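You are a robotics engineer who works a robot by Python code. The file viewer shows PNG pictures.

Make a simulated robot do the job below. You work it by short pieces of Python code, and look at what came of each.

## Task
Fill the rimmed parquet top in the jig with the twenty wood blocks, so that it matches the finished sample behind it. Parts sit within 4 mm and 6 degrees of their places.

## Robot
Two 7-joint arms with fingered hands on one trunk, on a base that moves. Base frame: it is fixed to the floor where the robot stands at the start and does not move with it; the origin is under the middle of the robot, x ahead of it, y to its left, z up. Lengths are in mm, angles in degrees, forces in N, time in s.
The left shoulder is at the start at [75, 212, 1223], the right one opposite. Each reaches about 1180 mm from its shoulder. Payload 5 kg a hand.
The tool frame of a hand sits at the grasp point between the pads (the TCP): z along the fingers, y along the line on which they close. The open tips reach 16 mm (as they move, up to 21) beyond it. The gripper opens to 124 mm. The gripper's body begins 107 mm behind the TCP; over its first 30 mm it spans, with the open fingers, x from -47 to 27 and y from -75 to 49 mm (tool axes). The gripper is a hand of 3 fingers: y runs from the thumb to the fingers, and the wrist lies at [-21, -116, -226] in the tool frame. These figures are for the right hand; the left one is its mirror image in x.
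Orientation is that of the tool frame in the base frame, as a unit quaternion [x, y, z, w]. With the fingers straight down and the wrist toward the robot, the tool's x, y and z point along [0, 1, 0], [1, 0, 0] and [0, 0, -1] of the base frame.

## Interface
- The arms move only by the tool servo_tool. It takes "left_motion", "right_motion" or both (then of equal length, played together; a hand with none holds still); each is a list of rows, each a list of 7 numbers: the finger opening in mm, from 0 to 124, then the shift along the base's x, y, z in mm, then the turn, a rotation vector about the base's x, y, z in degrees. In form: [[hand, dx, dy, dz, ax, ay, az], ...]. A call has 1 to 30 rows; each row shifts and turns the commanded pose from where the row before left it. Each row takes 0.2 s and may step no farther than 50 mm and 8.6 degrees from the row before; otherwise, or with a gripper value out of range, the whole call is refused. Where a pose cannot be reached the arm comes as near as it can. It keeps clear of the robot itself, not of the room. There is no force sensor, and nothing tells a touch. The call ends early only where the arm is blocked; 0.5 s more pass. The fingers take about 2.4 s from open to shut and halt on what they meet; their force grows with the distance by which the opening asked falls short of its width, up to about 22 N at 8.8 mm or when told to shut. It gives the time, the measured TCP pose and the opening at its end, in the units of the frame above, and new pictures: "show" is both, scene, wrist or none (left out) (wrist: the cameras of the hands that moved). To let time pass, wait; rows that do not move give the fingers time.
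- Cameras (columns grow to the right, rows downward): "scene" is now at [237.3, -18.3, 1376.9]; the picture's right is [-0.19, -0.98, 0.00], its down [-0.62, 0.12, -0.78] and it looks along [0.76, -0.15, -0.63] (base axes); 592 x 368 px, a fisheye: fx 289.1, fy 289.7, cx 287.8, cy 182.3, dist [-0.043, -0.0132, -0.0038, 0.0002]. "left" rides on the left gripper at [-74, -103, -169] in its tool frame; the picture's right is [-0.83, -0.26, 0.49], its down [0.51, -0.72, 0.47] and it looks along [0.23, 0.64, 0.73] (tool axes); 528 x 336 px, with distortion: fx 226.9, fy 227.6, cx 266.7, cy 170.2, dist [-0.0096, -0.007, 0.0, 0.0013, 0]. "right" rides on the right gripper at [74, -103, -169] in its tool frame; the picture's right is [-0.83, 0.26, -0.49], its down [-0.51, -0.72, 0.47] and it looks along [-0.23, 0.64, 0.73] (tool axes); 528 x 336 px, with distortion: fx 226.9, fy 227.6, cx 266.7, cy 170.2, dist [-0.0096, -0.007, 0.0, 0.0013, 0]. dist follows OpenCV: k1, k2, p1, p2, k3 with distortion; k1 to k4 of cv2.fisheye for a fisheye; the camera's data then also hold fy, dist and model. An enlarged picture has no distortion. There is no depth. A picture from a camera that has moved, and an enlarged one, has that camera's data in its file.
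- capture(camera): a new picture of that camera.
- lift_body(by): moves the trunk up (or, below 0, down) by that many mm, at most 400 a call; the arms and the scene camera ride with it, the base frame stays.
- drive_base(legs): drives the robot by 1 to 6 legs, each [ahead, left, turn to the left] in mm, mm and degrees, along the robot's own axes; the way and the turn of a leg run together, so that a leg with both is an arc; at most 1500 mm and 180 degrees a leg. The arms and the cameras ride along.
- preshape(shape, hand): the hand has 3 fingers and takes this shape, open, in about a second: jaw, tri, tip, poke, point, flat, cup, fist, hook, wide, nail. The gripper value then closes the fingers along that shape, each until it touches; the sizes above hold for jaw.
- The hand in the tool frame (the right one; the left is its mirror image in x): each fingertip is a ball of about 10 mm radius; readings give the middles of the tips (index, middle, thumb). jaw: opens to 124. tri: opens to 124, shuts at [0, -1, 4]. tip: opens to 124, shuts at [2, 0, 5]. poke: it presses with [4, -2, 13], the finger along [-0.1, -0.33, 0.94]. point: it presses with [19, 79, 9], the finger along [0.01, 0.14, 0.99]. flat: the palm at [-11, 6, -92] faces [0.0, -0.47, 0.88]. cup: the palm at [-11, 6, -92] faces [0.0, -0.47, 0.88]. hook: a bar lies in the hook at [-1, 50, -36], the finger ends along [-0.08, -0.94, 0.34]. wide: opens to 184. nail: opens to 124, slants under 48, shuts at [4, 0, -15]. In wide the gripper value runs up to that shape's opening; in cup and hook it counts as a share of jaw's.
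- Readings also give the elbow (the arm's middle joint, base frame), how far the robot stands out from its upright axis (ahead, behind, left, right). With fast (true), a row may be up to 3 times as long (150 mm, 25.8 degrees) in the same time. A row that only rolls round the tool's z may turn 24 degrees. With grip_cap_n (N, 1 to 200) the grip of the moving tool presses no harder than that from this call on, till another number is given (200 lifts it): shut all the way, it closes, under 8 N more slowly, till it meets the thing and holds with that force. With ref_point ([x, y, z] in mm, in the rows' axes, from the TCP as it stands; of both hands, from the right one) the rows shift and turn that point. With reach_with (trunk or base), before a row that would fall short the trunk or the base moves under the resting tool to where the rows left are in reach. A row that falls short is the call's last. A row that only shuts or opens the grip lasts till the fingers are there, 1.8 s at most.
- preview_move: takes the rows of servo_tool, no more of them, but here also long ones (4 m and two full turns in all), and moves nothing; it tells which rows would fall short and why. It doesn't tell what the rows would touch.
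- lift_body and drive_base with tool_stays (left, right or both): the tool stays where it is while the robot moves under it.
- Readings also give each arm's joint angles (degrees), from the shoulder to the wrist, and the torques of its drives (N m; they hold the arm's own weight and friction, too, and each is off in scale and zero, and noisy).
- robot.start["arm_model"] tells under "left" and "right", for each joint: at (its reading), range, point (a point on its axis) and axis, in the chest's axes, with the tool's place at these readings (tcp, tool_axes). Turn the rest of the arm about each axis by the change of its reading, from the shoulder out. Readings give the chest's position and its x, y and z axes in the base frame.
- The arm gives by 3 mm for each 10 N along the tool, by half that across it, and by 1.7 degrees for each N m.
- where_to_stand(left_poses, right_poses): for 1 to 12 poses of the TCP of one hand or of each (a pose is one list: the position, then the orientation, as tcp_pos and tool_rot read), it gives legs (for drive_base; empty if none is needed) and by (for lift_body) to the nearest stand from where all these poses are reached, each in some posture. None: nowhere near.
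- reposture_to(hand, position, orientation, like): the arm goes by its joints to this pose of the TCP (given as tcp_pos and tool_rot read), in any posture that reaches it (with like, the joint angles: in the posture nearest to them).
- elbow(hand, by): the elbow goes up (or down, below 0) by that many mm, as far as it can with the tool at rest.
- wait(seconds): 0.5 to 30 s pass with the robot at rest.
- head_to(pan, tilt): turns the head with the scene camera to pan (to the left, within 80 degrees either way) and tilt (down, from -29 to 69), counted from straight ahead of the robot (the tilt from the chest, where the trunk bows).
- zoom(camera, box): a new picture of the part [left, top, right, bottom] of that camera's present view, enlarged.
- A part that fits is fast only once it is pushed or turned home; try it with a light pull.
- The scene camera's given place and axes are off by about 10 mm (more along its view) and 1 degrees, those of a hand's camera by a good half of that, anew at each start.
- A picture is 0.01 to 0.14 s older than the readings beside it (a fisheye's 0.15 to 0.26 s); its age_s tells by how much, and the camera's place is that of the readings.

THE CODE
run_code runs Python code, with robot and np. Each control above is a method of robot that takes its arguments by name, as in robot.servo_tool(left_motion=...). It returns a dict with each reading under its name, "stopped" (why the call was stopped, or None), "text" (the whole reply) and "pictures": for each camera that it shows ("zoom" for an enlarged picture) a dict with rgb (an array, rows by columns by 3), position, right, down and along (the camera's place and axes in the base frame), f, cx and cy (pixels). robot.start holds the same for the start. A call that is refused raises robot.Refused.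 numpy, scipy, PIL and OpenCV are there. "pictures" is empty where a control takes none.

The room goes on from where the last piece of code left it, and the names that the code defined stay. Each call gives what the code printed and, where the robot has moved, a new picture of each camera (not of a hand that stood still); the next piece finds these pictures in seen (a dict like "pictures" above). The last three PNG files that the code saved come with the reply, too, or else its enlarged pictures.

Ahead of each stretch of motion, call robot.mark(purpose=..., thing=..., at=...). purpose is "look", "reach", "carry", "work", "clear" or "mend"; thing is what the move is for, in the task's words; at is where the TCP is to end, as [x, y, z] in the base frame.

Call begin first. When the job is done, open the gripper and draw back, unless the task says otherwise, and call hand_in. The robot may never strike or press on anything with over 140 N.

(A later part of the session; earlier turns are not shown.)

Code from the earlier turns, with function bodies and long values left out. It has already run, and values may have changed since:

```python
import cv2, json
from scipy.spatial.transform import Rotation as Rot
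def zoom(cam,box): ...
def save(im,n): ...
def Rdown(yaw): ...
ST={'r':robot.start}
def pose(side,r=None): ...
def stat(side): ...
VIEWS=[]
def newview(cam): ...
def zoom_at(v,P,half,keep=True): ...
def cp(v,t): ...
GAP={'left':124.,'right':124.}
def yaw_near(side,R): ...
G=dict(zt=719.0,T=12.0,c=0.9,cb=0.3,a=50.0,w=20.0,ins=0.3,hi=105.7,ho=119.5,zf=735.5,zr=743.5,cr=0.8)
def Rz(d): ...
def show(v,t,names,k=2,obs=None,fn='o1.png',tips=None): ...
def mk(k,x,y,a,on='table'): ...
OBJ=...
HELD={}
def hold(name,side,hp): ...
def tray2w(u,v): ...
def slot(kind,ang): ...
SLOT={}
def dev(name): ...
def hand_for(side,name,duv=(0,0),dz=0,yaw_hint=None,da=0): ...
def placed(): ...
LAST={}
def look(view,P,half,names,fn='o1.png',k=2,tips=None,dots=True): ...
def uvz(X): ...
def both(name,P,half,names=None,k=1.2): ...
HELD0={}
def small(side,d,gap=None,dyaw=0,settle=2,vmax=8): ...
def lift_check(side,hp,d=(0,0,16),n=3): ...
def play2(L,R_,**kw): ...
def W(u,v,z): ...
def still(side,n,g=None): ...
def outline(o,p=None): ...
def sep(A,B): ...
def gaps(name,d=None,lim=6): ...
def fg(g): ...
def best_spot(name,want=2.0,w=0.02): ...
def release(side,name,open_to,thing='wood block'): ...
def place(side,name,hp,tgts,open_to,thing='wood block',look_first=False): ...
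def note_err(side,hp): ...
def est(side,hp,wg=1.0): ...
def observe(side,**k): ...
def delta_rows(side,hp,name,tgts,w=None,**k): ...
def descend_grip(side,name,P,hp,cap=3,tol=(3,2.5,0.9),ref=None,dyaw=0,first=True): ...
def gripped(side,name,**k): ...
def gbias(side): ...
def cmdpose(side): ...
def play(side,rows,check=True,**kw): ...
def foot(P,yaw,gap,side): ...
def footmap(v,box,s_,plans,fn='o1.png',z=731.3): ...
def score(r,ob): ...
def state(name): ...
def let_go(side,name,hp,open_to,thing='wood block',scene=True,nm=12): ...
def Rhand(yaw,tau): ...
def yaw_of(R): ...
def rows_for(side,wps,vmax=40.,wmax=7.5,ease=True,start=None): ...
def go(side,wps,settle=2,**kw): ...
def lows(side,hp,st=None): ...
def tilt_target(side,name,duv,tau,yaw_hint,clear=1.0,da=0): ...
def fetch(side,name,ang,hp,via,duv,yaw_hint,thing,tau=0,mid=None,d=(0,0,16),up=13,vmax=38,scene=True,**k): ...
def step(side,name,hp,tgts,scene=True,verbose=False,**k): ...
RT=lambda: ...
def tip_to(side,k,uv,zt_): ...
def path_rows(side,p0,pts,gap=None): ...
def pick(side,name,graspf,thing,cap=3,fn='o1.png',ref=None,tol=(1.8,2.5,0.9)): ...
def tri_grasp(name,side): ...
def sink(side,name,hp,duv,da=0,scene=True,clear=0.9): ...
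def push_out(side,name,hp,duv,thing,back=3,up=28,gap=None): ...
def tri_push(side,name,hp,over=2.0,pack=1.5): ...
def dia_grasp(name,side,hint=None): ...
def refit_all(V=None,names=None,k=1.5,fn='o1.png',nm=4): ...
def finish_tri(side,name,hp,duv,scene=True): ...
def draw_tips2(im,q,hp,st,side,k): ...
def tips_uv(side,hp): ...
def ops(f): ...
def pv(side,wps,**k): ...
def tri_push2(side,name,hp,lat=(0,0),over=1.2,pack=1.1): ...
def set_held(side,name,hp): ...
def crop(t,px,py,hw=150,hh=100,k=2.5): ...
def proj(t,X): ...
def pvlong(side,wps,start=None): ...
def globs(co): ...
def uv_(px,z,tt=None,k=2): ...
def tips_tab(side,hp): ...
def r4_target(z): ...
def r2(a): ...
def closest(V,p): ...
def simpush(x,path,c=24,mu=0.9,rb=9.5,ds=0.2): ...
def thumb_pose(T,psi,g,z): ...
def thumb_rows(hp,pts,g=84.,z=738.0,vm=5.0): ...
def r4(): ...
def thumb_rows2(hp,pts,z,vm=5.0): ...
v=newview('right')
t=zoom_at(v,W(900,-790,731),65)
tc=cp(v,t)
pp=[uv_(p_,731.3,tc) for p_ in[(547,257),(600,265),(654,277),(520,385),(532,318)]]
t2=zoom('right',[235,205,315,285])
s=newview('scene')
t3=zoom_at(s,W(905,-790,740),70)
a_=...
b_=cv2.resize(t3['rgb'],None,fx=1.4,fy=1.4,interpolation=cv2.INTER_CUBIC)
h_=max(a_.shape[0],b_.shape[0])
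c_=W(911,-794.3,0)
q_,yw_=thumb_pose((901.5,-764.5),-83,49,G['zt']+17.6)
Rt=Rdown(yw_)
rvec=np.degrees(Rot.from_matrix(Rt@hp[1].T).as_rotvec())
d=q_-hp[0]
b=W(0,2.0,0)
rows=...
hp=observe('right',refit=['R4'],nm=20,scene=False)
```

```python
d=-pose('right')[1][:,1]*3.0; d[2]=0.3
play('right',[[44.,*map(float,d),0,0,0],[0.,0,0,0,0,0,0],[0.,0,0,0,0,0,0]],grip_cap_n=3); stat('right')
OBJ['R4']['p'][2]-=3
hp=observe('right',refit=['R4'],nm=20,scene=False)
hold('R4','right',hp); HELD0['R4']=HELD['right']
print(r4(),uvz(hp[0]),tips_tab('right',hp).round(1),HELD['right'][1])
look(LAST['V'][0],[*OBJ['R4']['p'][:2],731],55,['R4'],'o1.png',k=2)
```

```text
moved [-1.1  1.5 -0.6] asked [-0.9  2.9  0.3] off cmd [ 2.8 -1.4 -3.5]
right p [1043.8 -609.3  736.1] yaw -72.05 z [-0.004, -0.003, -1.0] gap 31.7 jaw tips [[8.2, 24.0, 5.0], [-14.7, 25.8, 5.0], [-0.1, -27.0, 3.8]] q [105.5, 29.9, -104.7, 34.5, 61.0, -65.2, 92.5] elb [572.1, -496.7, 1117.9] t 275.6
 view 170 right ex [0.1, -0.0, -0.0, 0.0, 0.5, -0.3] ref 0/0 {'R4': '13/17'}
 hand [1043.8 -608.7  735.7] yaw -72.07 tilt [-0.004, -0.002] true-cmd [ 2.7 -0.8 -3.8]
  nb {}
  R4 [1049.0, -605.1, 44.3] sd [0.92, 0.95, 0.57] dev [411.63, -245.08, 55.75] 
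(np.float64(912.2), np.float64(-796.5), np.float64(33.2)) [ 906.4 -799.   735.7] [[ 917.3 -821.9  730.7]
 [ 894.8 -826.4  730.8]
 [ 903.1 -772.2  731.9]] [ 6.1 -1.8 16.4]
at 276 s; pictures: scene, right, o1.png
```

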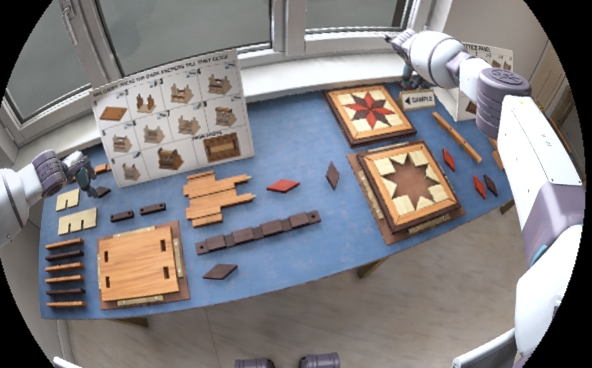

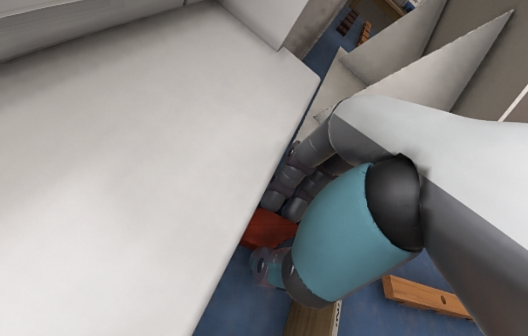

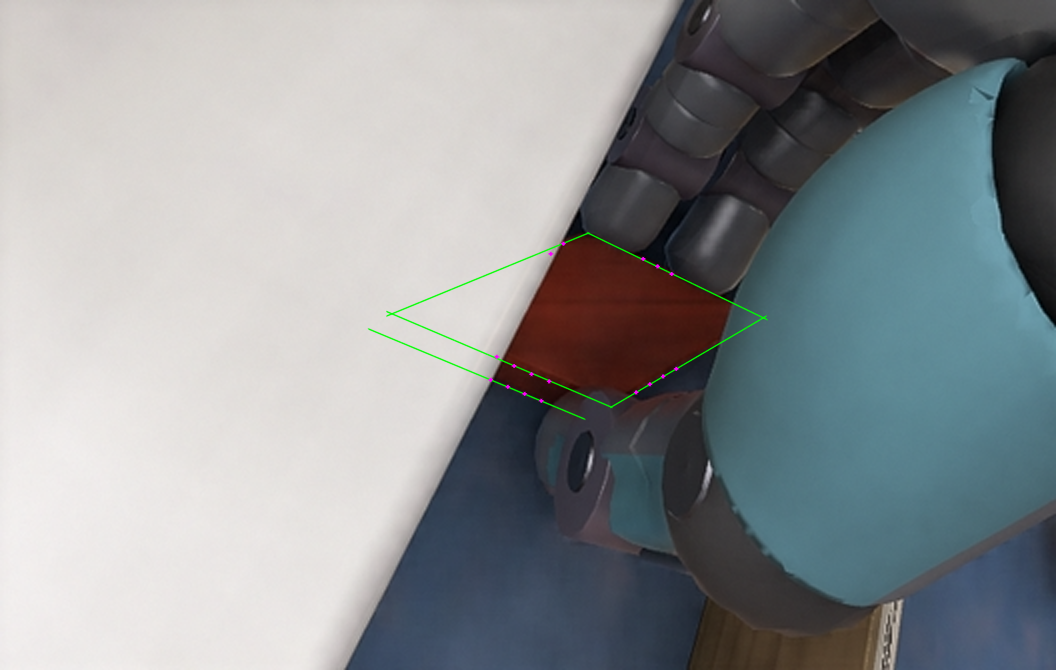

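```python
robot.mark(purpose='carry',thing='red diamond block',at=[*map(float,tray2w(*slot('d',157.5)[:2])),760.0])
R1_=Rz(11.8)@hp[1]; cpos=W(900.5,-795,G['zt']+14.5); q_=cpos-R1_@HELD['right'][1]; d=q_-hp[0]; print(d,uvz(q_))
rows=[[0.,float(d[0]*a_),float(d[1]*a_),float(d[2]*b_),0,0,11.8*a_] for a_,b_ in((0.05,0.3),(0.25,0.3),(0.35,0.2),(0.35,0.2))]
play('right',rows+still('right',2,0.)); stat('right')
hp=observe('right',nm=14,scene=False)
print(r4(),uvz(hp[0]),tips_tab('right',hp).round(1),HELD['right'][1])
look(LAST['V'][0],[*OBJ['R4']['p'][:2],745],60,['R4'],'o1.png',k=2)
```

```text
[-10.7  -1.4  14.5] [ 895.6 -798.3  750.2]
   moved [-10.1   1.1  16. ] asked [-10.7  -1.4  14.5] off cmd [ 3.3  1.  -2. ]
right p [1033.7 -608.2  752.1] yaw -60.09 z [-0.003, -0.003, -1.0] gap 31.0 jaw tips [[8.2, 24.0, 5.0], [-14.7, 25.8, 5.0], [-0.1, -27.0, 3.8]] q [107.5, 37.5, -105.0, 47.7, 57.8, -61.0, 87.9] elb [549.7, -553.9, 1135.8] t 277.1
 view 171 right ex [-0.1, 0.0, -0.0, -0.3, -0.4, 1.0] ref 0/0 {'R4': '36/37'}
 hand [1033.2 -608.8  753.2] yaw -60.10 tilt [-0.004, -0.004] true-cmd [ 2.9  0.5 -0.8]
  nb {}
  R4 [1038.8, -602.8, 56.0, 735.3, -1.5, -0.3] sd [0.91, 0.94, 0.34, 0.54, 0.86, 0.91] dev [402.09, -240.82, 67.39] over floor -1.8
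  in hand [ 7.9 -2.4 17.8] {'rim': -282.6}
(np.float64(902.6), np.float64(-792.3), np.float64(44.8)) [ 896.  -797.1  753.2] [[ 911.5 -817.2  748.2]
 [ 890.4 -826.2  748.4]
 [ 887.2 -771.5  749.4]] [ 7.9 -2.4 17.8]
at 277 s; pictures: scene, right, o1.png
```

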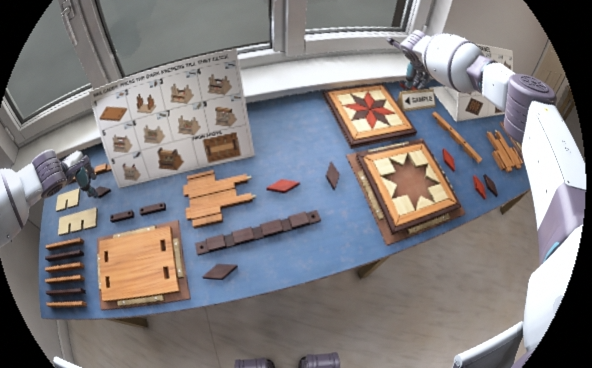

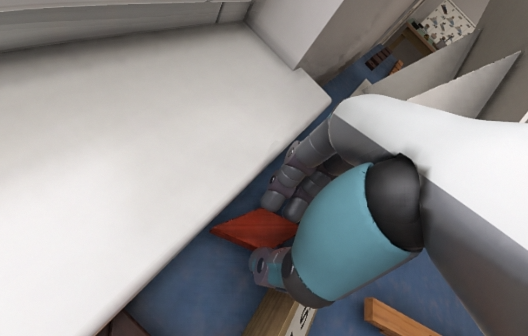

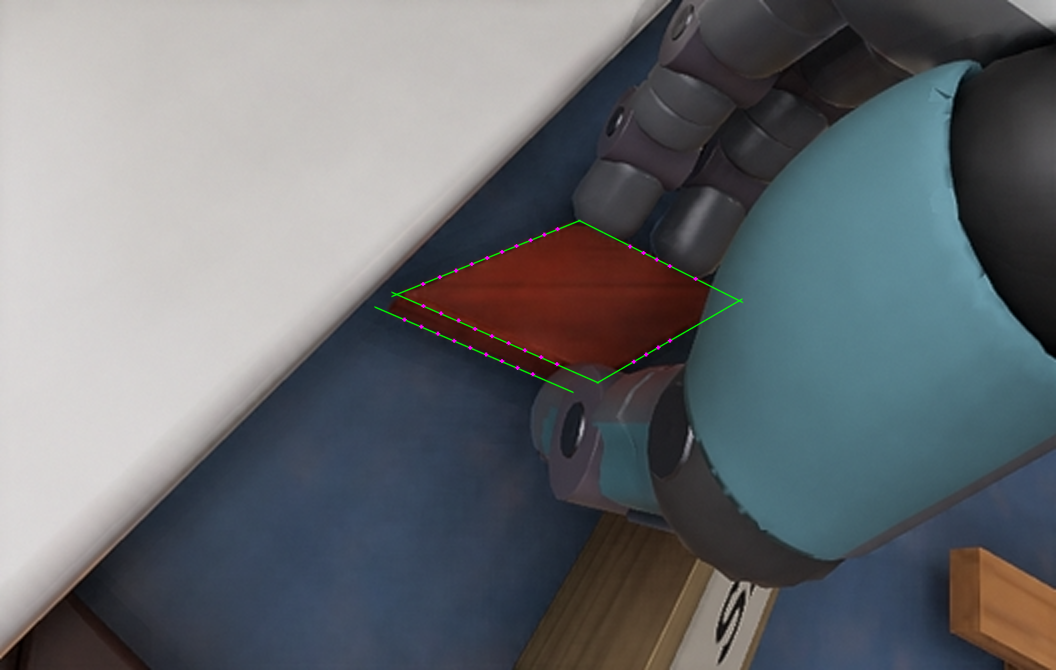

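```python
SLOT['R4']=247.5
ops(lows); ops(hand_for); ops(gaps)
for tau in(-10,-11,-12,-13):
    Pt,ywt,h=tilt_target('right','R4',(0.3,1.5),tau,-34); print(tau,Pt,ywt,h,lows('right',(Pt,Rhand(ywt,tau))))
print(fg(gaps('R4',np.array([0.3,1.5,0]))))
```

```text
lows MAKE_CE:hp MAKE_CE:f np .array st COPY:1 TO_BOOL: POP_JUM:to L1 ST 'r' [] side '_fingertips' + [] CALL:1 ->tp hp BUILD_T:1 <code object <lambda> at 0x7fcbe2f1d570, file "<string>", line 29> MAKE_FU: SET_FUN:closure STORE_D:f np .array LOAD_DE:f 0 tp (2, 1) [] 3 - 17.0 BUILD_L:3 CALL:1 min f BUILD_T:1 <code object <genexpr> at 0x7fcbe2a1c150, file "<string>", line 30> MAKE_FU: SET_FUN:closure tp None 2 BINARY_: GET_ITE: CALL:0 CALL:1 BUILD_L:2 CALL:1 RETURN_:
hand_for HELD side [] UNPACK_:3 STORE_F:_, t ->R OBJ name [] ->o slot o 'k' [] SLOT name [] CALL:2 ->s SYM o 'k' [] [] ->m None ->best range -8 9 CALL:2 GET_ITE: FOR_ITE:to L5 ->k OBJ 'tray' [] 'p' [] 2 [] s 2 [] + k, m * + da + ->a Rz a CALL:1 R .T @ ->Rh yaw_of Rh CALL:1 ->y abs y yaw_hint POP_JUM:to L2 YAW side [] JUMP_FO:to L3 yaw_hint - 180 + 360 % 180 - CALL:1 ->d best POP_JUM:to L4 d best 0 [] 1e-06 - COMPARE:bool(<) POP_JUM:to L4 JUMP_BA:to L1 d Rh BUILD_T:2 ->best JUMP_BA:to L1 END_FOR: best 1 [] ->Rh np .r_ tray2w s None 2 BINARY_: duv + CALL_FU:0 G 'zf' [] dz + BUILD_T:2 [] Rh, t @ - Rh BUILD_T:2 RETURN_:
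gaps OBJ name [] STORE_F:o, o 'p' [] ->p d POP_JUM:to L1 slot o 'k' [] SLOT name [] CALL:2 ->s np .r_ tray2w s 0 [] d 0 [] + s 1 [] d 1 [] + CALL:2 p 2 [] dev name CALL:1 2 [] - d 2 [] + BUILD_T:2 [] ->p outline o, p CALL:2 ->A BUILD_M:0 ->out placed CALL:0 GET_ITE: FOR_ITE:to L6 ->n n, name COMPARE:bool(!=) POP_JUM:to L3 JUMP_BA:to L2 np .linalg .norm OBJ n [] 'p' [] None 2 BINARY_: p None 2 BINARY_: - CALL:1 170 COMPARE:bool(<) POP_JUM:to L4 JUMP_BA:to L2 sep A outline OBJ n [] CALL:1 CALL:2 ->g g, lim COMPARE:bool(<) POP_JUM:to L5 JUMP_BA:to L2 g, out n STORE_S: JUMP_BA:to L2 END_FOR: G 'hi' [] np .abs np .array A GET_ITE: LOAD_FA:a SWAP:2 BUILD_L:0 SWAP:2 GET_ITE: FOR_ITE:to L8 ->a w2tray a CALL:1 LIST_AP:2 JUMP_BA:to L7 END_FOR: SWAP:2 ->a CALL:1 CALL:1 .max CALL:0 - ->g g, lim COMPARE:bool(<) POP_JUM:to L9 g, out 'rim' STORE_S: out RETURN_: SWAP:2 SWAP:2 ->a RERAISE:0
-10 [ 628.7 -502.6  762.6] -37.472401923643055 7.462746965998235 [ 3.5 13.2]
-11 [ 628.4 -502.4  762.1] -37.472401923643055 6.959530494560681 [ 2.5 13.2]
-12 [ 628.2 -502.2  761.6] -37.472401923643055 6.45821493058736 [ 1.5 13.2]
-13 [ 627.9 -502.   761.5] -37.472401923643055 6.386289064298467 [ 1.  13.6]
{'S3': 5.7, 'T1': 3.4, 'Q2': 1.3}
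at 277 s; pictures: none, as the robot has not moved
```

```python
d0=W(-2.5,0,0)+[0,0,18]
st=cmdpose('right'); st=(st[0]+d0,st[1]); y0=yaw_near('right',st[1])
Pt,ywt,h=tilt_target('right','R4',(0.3,1.5),-12,-34)
via=[(0,0,30,0),(-6,2,55,0),(-60,18,70,4)]
wps=[(st[0]+np.array(x_[:3]),y0+x_[3],0) for x_ in via]+[(Pt+[8,-2,35],ywt,0,-12),(Pt+[0,0,13],ywt,0,-12)]
print(pv('right',wps+[(Pt,ywt,0,-12)],start=st,vmax=38)); rr=np.array(rows_for('right',wps,start=st,vmax=38)); print(np.cumsum(rr[:6,1:4],0).round(1))
```

```text
(17, 'every row is in reach')
[[  -0.1    0.    16.7]
 [  -7.7    2.4   46.7]
 [ -35.4   10.7   63.2]
 [ -70.4   20.6   67.8]
 [-106.1   29.9   64. ]
 [-141.9   39.1   59.3]]
at 277 s; pictures: scene
```

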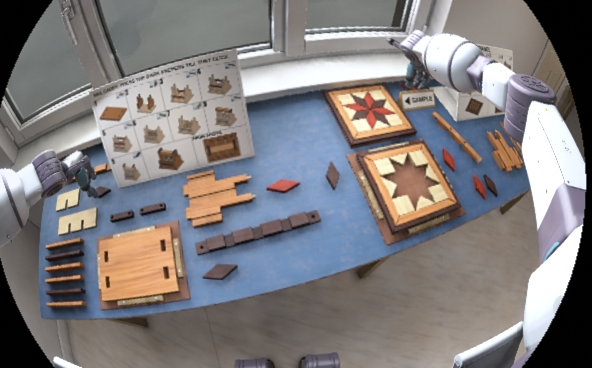

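```python
hp=fetch('right','R4',247.5,hp,via,(0.3,1.5),-34,'red diamond block',tau=-12,d=tuple(d0),up=14,vmax=34)
print(state('R4'),fg(gaps('R4')))
both('R4',[*tray2w(-15,-40),752],60)
```

```text
to [ 628.2 -502.2  761.6] -37.5 h 6.5
   moved [-2.9 -1.3 16.6] asked [-2.5 -0.5 18. ] off cmd [ 2.9  0.2 -3.4]
 gap 31.0 -> 31.0
   moved [-401.5  109.1    6.9] asked [-403.   106.4    5.4] off cmd [ 4.4  3.  -1.8]
right p [ 629.3 -500.4  775.6] yaw -37.64 z [0.16, -0.123, -0.979] gap 30.9 jaw tips [[8.2, 24.0, 5.0], [-14.6, 24.8, 5.0], [-0.1, -27.0, 3.8]] q [108.7, 78.1, -118.9, 132.4, 11.5, -79.9, 115.9] elb [279.4, -754.0, 1181.5] t 282.1
 view 172 right ex [-0.0, 0.0, 0.0, 0.5, -0.2, -0.9] ref 32/34 {'R4': '31/34', 'S3': '20/22', 'T1': '15/18', 'Q2': '6/7'}
 view 173 scene ex [0.0, 0.0, 0.0, -0.3, 0.3, 0.4] ref 98/103 {'S3': '16/18', 'Q2': '9/11'}
 hand [ 629.8 -500.7  774.8] yaw -37.63 tilt [0.16, -0.123] true-cmd [ 4.9  2.7 -2.7]
  nb {'S3': [0.2, -1.0, 0.0], 'T1': [1.8, -0.8, 0.4], 'Q2': [-0.2, -1.6, -0.2]}
  R4 [635.4, -497.1, 78.7, 758.0, -10.0, 4.3] sd [0.32, 0.5, 0.43, 0.44, 0.9, 0.95] dev [1.65, 0.77, 0.06] over floor 20.8
  in hand [ 6.2 -1.2 16.9] {'S3': 5.1, 'T1': 2.0, 'Q2': 2.7}
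 lows [14.9 26.2]
[ 1.7  0.8  0.1 20.8] {'S3': 5.1, 'T1': 2.0, 'Q2': 2.7}
at 282 s; pictures: scene, right, o1.png
```

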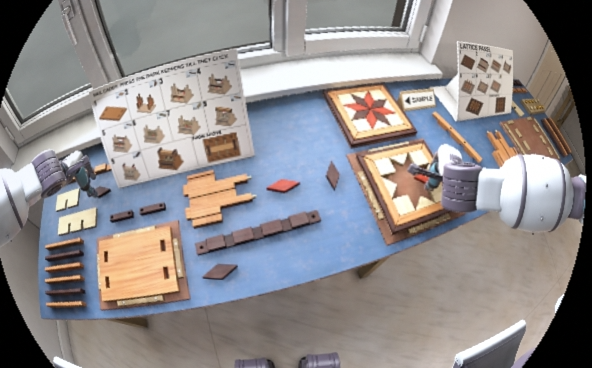

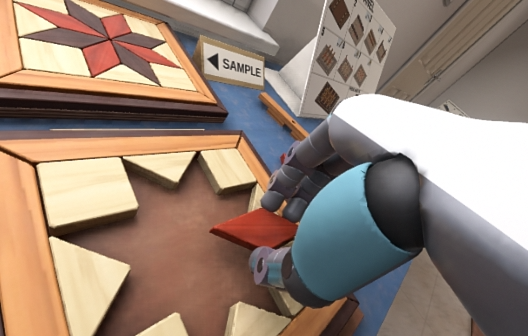

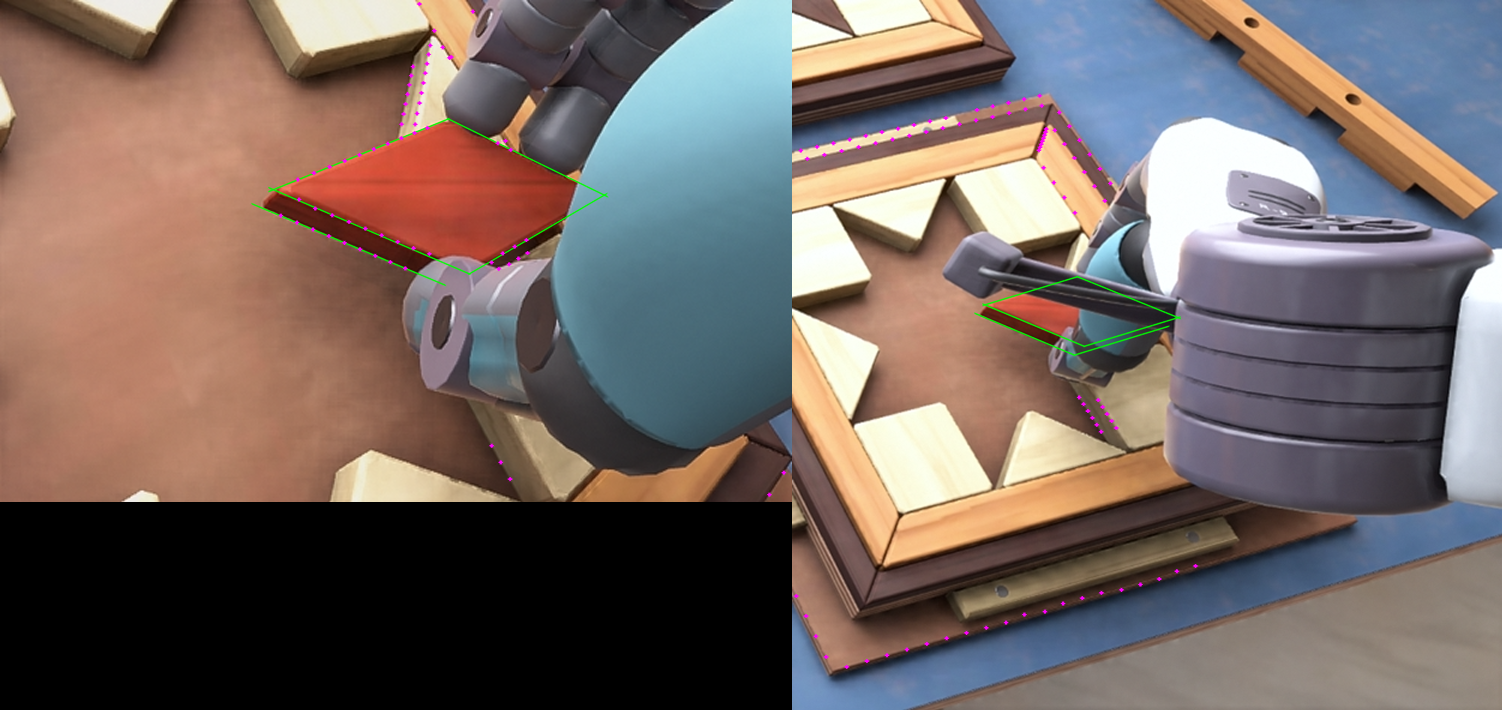

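```python
def tip_gaps(side,hp,shift=(0,0),dgap=0,skip=()):
    tp=np.array(ST['r'][side+'_fingertips'],float); tp[:2,1]+=dgap/2; tp[2,1]-=dgap/2; res=[]
    for p_,r_ in zip(hp[0]+tp@hp[1].T+RT()@np.r_[shift,0],(10,10,10.8)):
        d_={n:closest(np.array(outline(OBJ[n]))[:,:2],p_[:2])[0]-r_ for n in placed() if n not in skip}
        res.append({n:round(x_,1) for n,x_ in d_.items() if x_<5})
    return res
hp=observe('right',nm=10,nb=['T1','Q2','Q1','T3','Q3','T2','T4'])
sh=np.array([0.3,1.5])-dev('R4')[:2]
print(tips_uv('right',hp).round(1),tip_gaps('right',hp,sh,skip=['R4']),tip_gaps('right',hp,sh,10,skip=['R4']))
both('R4',[*tray2w(0,-10),752],80)
```

```text
view 174 right ex [0.0, -0.0, 0.0, 0.4, -0.3, -0.9] ref 25/29 {'R4': '31/34', 'T1': '15/18', 'Q2': '6/7', 'Q1': '51/66', 'T3': '35/44', 'Q3': '46/55', 'T2': '27/29', 'T4': '18/20'}
 view 175 scene ex [0.0, 0.1, 0.0, -0.0, 0.8, 1.7] ref 122/145 {'Q2': '9/11', 'Q1': '25/27', 'T3': '35/40', 'Q3': '49/53', 'T2': '34/35', 'T4': '39/43'}
 hand [ 629.8 -500.7  774.7] yaw -37.63 tilt [0.161, -0.123] true-cmd [ 4.9  2.7 -2.7]
  nb {'T1': [1.7, -0.7, 0.4], 'Q2': [-0.2, -1.7, -0.2], 'Q1': [1.5, -1.4, 0.0], 'T3': [1.6, 1.2, 0.0], 'Q3': [1.5, 0.2, -0.0], 'T2': [-0.6, 1.5, 0.0], 'T4': [-1.2, -1.1, 0.1]}
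  R4 [635.3, -497.1, 78.6, 758.0, -10.0, 4.2] sd [0.27, 0.46, 0.43, 0.44, 0.89, 0.95] dev [1.56, 0.86, 0.07] over floor 20.8
  in hand [ 6.2 -1.2 16.8] {'S3': 5.1, 'T1': 2.0, 'Q2': 2.7}
[[  0.1 -57.3  37.5]
 [-16.5 -72.9  37.6]
 [-39.2 -25.   28.4]] [{'T1': np.float64(-8.2)}, {'S3': np.float64(4.5), 'T1': np.float64(-9.0)}, {'Q2': np.float64(2.4)}] [{'T1': np.float64(-4.0)}, {'S3': np.float64(0.9), 'T1': np.float64(-4.1)}, {}]
at 282 s; pictures: o1.png
```

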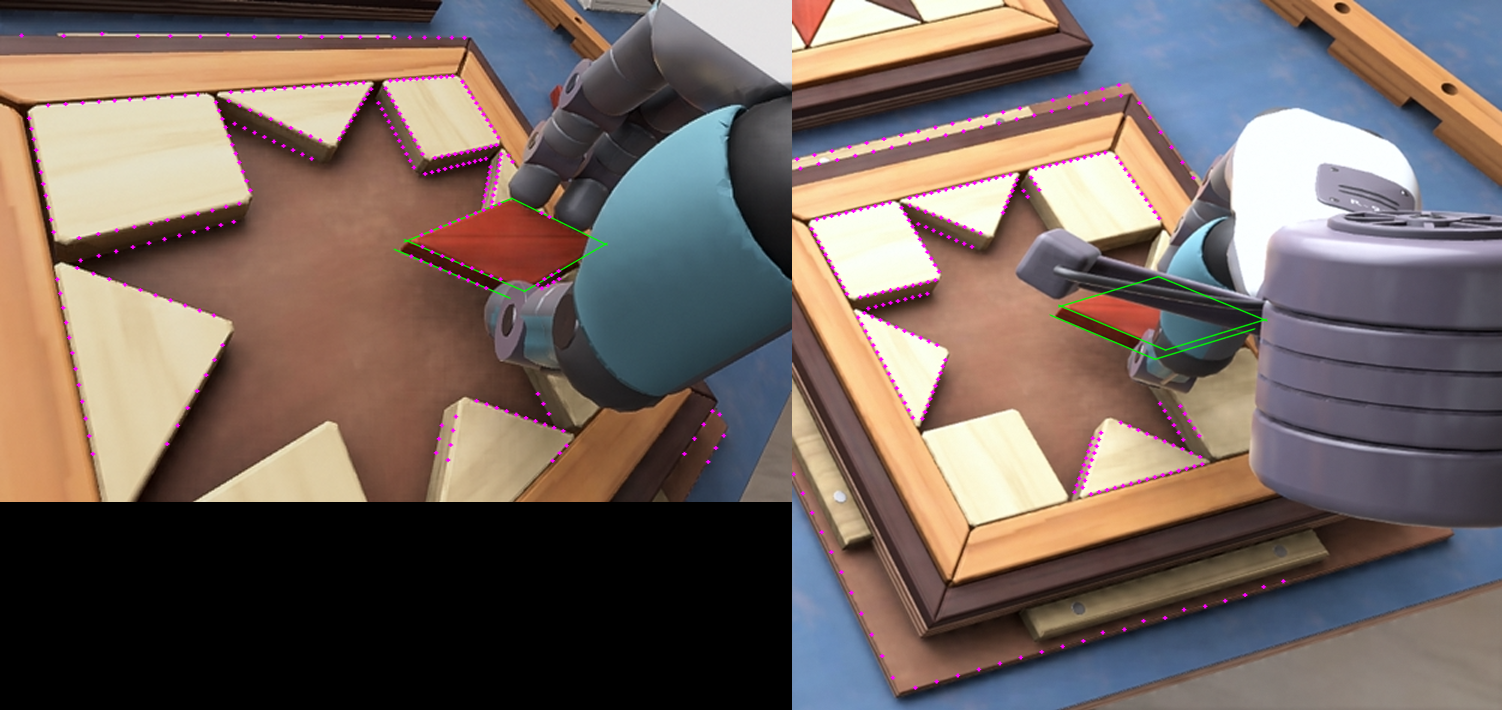

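```python
hp=sink('right','R4',hp,(0.6,1.7))
print(fg(gaps('R4')),tips_uv('right',hp).round(1),tip_gaps('right',hp,skip=['R4']))
both('R4',[*tray2w(-15,-40),748],55)
```

```text
moved [ -2.6  -1.2 -13.7] asked [ -1.1   0.6 -13.1] off cmd [ 2.9  1.1 -2.5]
Q2 not seen
  in hand [ 7.4 -2.4 16.8] {'S3': 5.8, 'T1': 4.1, 'Q2': 0.3}
 -> [-0.77, 1.62, -0.03, 7.36] tilt [-10.3, 4.1] TCPz 761.4 lows [ 1.6 12.8] true-cmd [ 3.7  0.8 -3. ]
{'S3': 5.8, 'T1': 4.1, 'Q2': 0.3} [[ -2.4 -58.2  24.2]
 [-19.1 -73.8  24.3]
 [-41.7 -25.8  15.1]] [{'T1': np.float64(-8.0)}, {'S3': np.float64(2.9), 'T1': np.float64(-9.0)}, {'Q2': np.float64(1.1)}]
at 283 s; pictures: scene, right, o1.png
```

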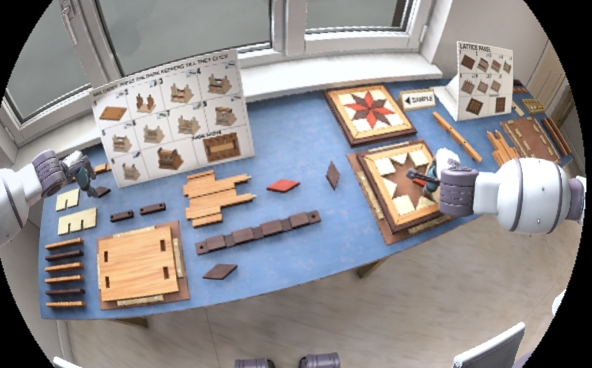

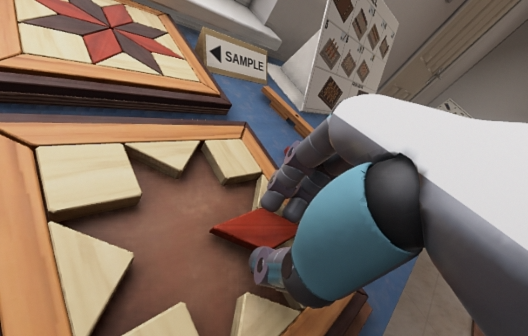

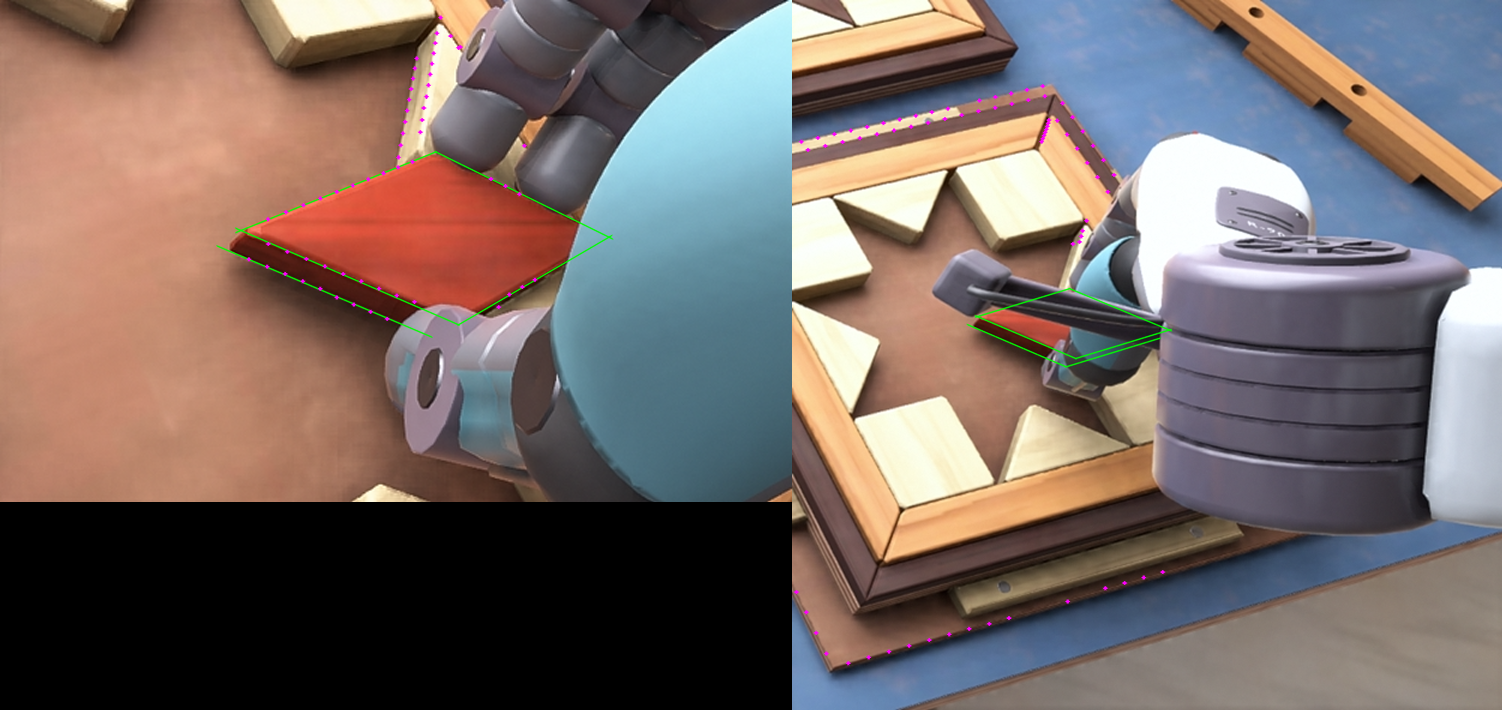

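```python
hp=let_go('right','R4',hp,42,'red diamond block')
hp=observe('right',nm=12,refit=['R4'],nb=['T1','Q2','Q1','T3','Q3','T4'])
print(fg(gaps('R4')),tips_uv('right',hp).round(1),lows('right',hp),tip_gaps('right',hp))
both('R4',[*tray2w(-15,-40),748],55)
```

```text
landed [0.12, 1.47, 0.05] shift in tool [0.6, 0.7] turn 0.1 (in-hand y was -2.4) {'S3': 5.6, 'T1': 3.3, 'Q2': 0.5} n 48
 view 180 right ex [0.1, 0.0, -0.0, 0.7, -0.7, -0.2] ref 27/30 {'R4': '43/48', 'T1': '28/34', 'Q2': '7/7', 'Q1': '54/66', 'T3': '33/44', 'Q3': '34/49', 'T4': '15/18'}
 view 181 scene ex [0.0, -0.0, -0.0, -0.9, 0.3, 0.6] ref 95/98 {'T1': '3/3', 'Q2': '2/2', 'Q1': '37/43', 'T3': '35/40', 'Q3': '50/53', 'T4': '36/39'}
 hand [ 627.4 -501.9  761.6] yaw -37.66 tilt [0.16, -0.121] true-cmd [ 3.6  0.8 -2.8]
  nb {'T1': [1.8, -0.7, 0.6], 'Q2': [0.5, -1.8, -0.2], 'Q1': [1.5, -1.5, -0.1], 'T3': [1.6, 1.1, 0.1], 'Q3': [1.5, 0.0, -0.1], 'T4': [-1.2, -1.1, 0.0]}
  R4 [633.7, -496.8, 78.7] sd [0.14, 0.21, 0.15] dev [0.15, 1.31, 0.1] 
{'S3': 5.4, 'T1': 3.2, 'Q2': 0.5} [[  3.  -62.3  26.1]
 [-15.7 -77.7  26.5]
 [-44.6 -22.7  14.3]] [ 0.9 14.2] [{'T1': np.float64(-3.3), 'R4': np.float64(2.1)}, {'S3': np.float64(-1.1), 'T1': np.float64(-3.8), 'R4': np.float64(-0.3)}, {'Q2': np.float64(4.2), 'R4': np.float64(4.4)}]
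at 285 s; pictures: scene, right, o1.png
```

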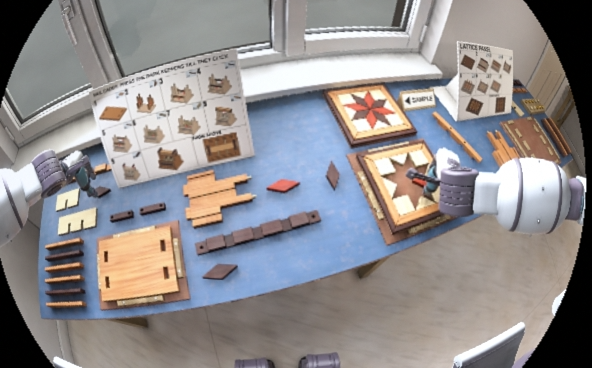

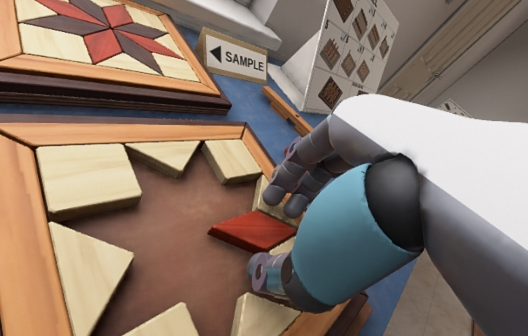

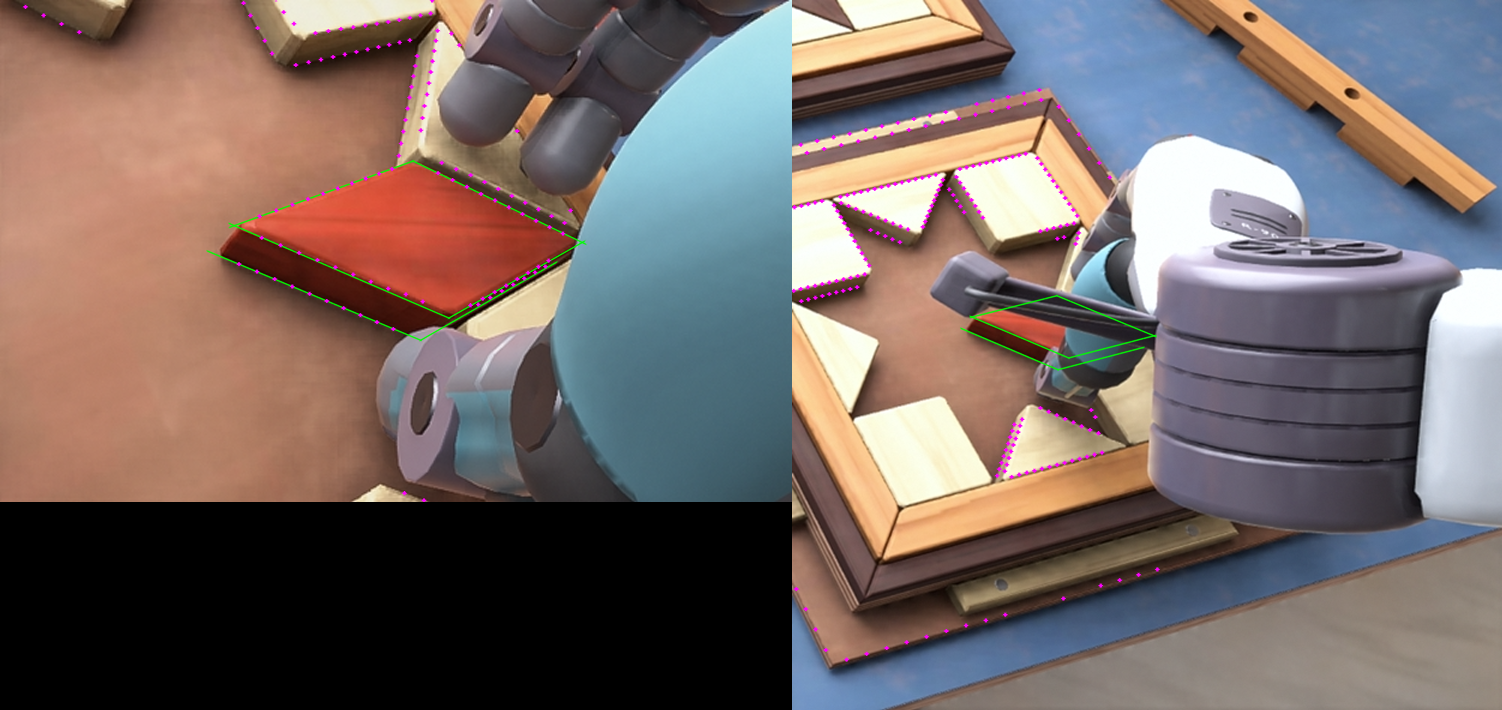

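```python
def tip_path(side,hp,k,pts,dz=0.0,vms=None,gap=None):
    """rows that take fingertip k through the tray points pts"""
    p=tips_uv(side,hp)[k,:2]; rows=[]; g=GAP[side] if gap is None else gap
    for i,q_ in enumerate(pts):
        d=RT()@np.r_[np.array(q_)-p,0]; d[2]=dz if i==0 else 0; n_=max(1,int(np.ceil(np.linalg.norm(d)/(vms[i] if vms else 4.5))))
        rows+=[[float(g),*map(float,d/n_),0,0,0]]*n_; p=np.array(q_)
    return rows
rows=tip_path('right',hp,2,[(-26.3,-6.0),(-24.9,-9.0),(-24.6,-12.6)],dz=0.8,vms=[9,4,4])
robot.mark(purpose='work',thing='red diamond block: push it home',at=(hp[0]+np.array(rows)[:,1:4].sum(0)).tolist())
play('right',rows+still('right',2))
OBJ['R4']['p'][:2]=tray2w(*(slot('d',247.5)[:2]+[0.3,-1.2]))
hp=observe('right',nm=14,refit=['R4'],nb=['T1','Q2','Q1','T3','Q3','T4'])
print(fg(gaps('R4')),tips_uv('right',hp).round(1),lows('right',hp),tip_gaps('right',hp))
both('R4',[*tray2w(-15,-40),748],55)
```

```text
moved [17.7 13.4  1.8] asked [17.7 13.7  0.8] off cmd [ 3.   0.9 -1.3]
 view 182 right ex [0.0, -0.0, -0.0, -0.3, 0.1, -0.4] ref 25/27 {'R4': '21/21', 'T1': '11/14', 'Q2': '10/12', 'Q1': '37/53', 'T3': '35/44', 'Q3': '47/55', 'T4': '12/13'}
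 view 183 scene ex [-0.0, 0.0, 0.1, -0.8, 0.4, 1.1] ref 105/117 {'Q1': '13/14', 'T3': '20/22', 'Q3': '44/47', 'T4': '26/28'}
 hand [ 644.2 -487.9  763.5] yaw -37.67 tilt [0.161, -0.122] true-cmd [ 2.7  1.  -1.7]
  nb {'T1': [1.7, -0.9, 0.4], 'Q2': [-1.0, -1.5, -0.1], 'Q1': [1.5, -1.5, 0.0], 'T3': [1.6, 1.1, -0.1], 'Q3': [1.5, 0.2, -0.0], 'T4': [-1.2, -1.2, -0.0]}
  R4 [634.4, -497.6, 77.6] sd [0.18, 0.25, 0.29] dev [0.59, 0.43, -1.03] 
{'S3': 4.8, 'T1': 2.4, 'Q2': 1.9} [[ 22.1 -51.8  27.9]
 [  3.4 -67.1  28.4]
 [-25.5 -12.2  16.1]] [ 2.7 16.1] [{'T1': np.float64(4.4)}, {'T1': np.float64(-0.3), 'R4': np.float64(4.9)}, {'R4': np.float64(-0.5)}]
at 286 s; pictures: scene, right, o1.png
```

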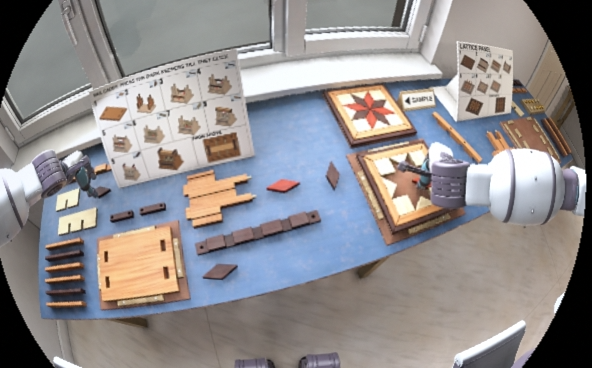

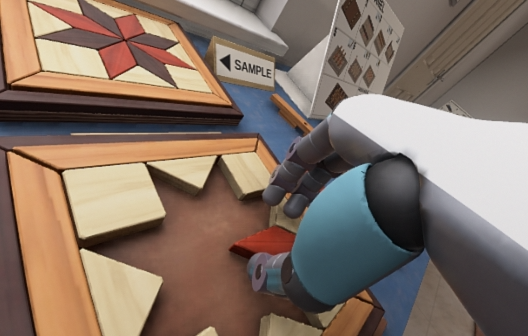

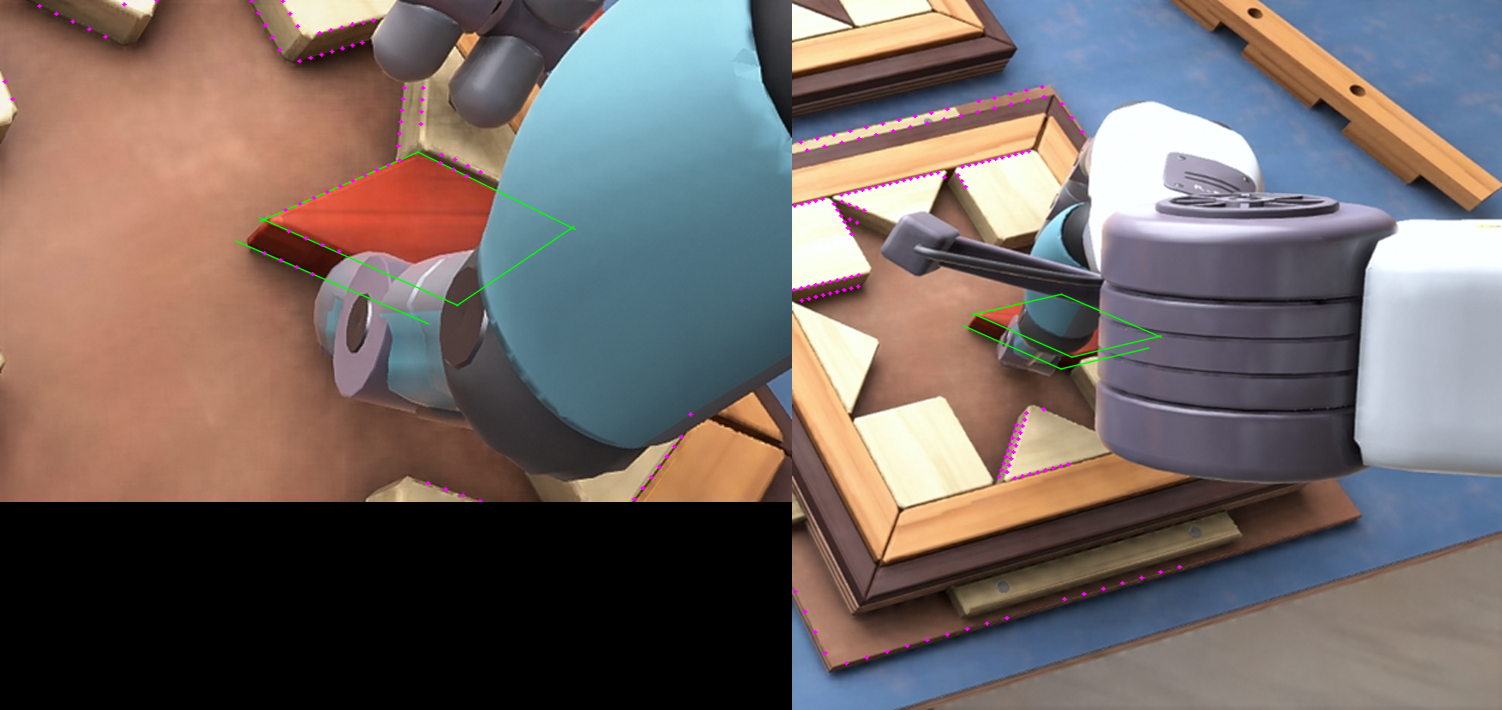

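```python
rows=tip_path('right',hp,2,[(-14,4.5),(-2,12.5),(6.3,10.6),(3.4,4.9)],dz=-1.3,vms=[11,15,9,3.3])
robot.mark(purpose='work',thing='red diamond block: push it home',at=(hp[0]+np.array(rows)[:,1:4].sum(0)).tolist())
play('right',rows+still('right',2))
OBJ['R4']['p'][:2]=tray2w(*(slot('d',247.5)[:2]+[0,-1.2]))
hp=observe('right',nm=14,refit=['R4'],nb=['T1','Q2','Q1','T3','Q3','T4'])
print(fg(gaps('R4')),tips_uv('right',hp).round(1),lows('right',hp),tip_gaps('right',hp))
both('R4',[*tray2w(-5,-25),748],60)
```

```text
moved [24.4 21.8 -0.7] asked [25.  22.3 -1.3] off cmd [ 2.3  0.4 -0.7]
R4 not seen
T1 not seen
 view 184 right ex [-0.1, -0.1, -0.1, 0.2, -0.8, -0.6] ref 28/33 {'Q2': '12/14', 'Q1': '30/37', 'T3': '39/43', 'Q3': '39/52'}
 view 185 scene ex [-0.0, -0.0, 0.0, -1.0, 0.6, 0.8] ref 95/100 {'Q1': '3/3', 'Q3': '34/36', 'T4': '14/15'}
 hand [ 669.1 -467.4  762.9] yaw -37.70 tilt [0.16, -0.123] true-cmd [ 2.5 -0.7 -1. ]
  nb {'T1': [1.7, -0.9, 0.4], 'Q2': [-0.8, -1.4, 0.0], 'Q1': [1.4, -1.6, -0.2], 'T3': [1.6, 0.3, 0.0], 'Q3': [1.5, -0.0, -0.0], 'T4': [-1.4, -1.6, -0.3]}
{'S3': 3.1, 'T1': 1.7, 'Q2': 1.0} [[ 50.4 -36.4  27.3]
 [ 31.7 -51.8  27.7]
 [  2.9   3.2  15.5]] [ 2.1 15.5] [{'Q1': np.float64(-9.0)}, {'Q1': np.float64(-4.4)}, {'R4': np.float64(-2.2)}]
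at 288 s; pictures: scene, right, o1.png
```

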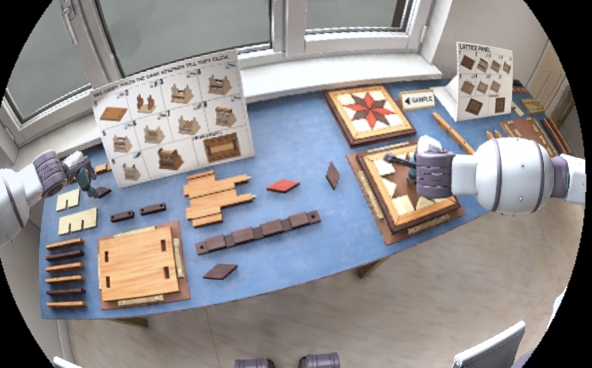

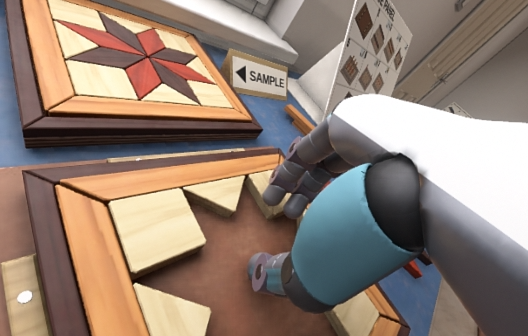

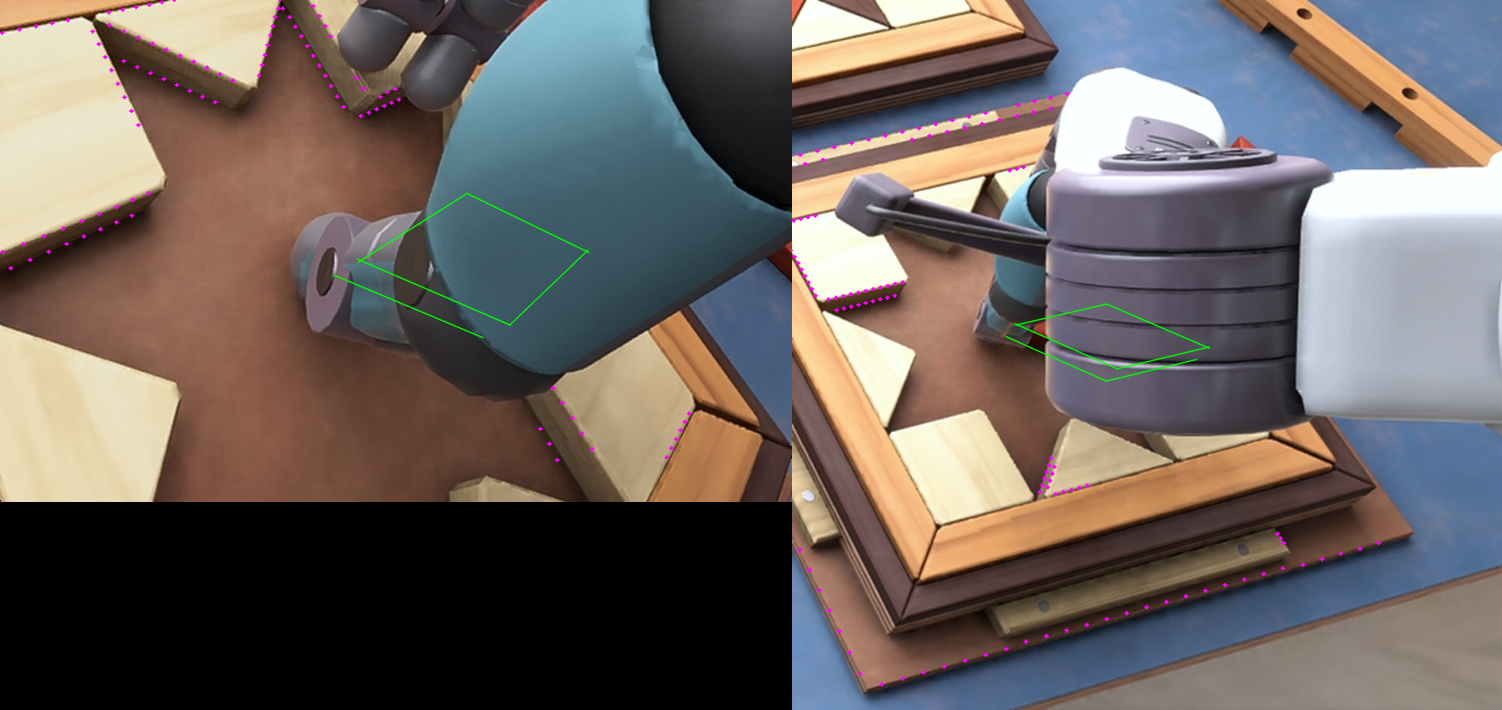

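```python
P,yw=dia_grasp('D3','right',81); print(P,yw)
s6=VIEWS[6]
pl=[(P,yw,44,'right')]
P2,yw2=dia_grasp('R3','right',75); pl.append((P2,yw2,44,'right'))
P3,yw3=dia_grasp('R2','right',75); pl.append((P3,yw3,44,'right'))
footmap(s6,(540,800,-860,-560),3,pl,z=731.3)
for c_,r_ in foot(P,yw,44,'right'): print({n:round(closest(np.array(outline(OBJ[n]))[:,:2],c_)[0]-r_,1) for n in('D3','R3')})
```

```text
[ 619.8 -774.9  737.1] 81.38551847584867
{'D3': np.float64(6.2), 'R3': np.float64(-2.0)}
{'D3': np.float64(6.2), 'R3': np.float64(12.2)}
{'D3': np.float64(4.5), 'R3': np.float64(61.4)}
at 288 s; pictures: o1.png
```

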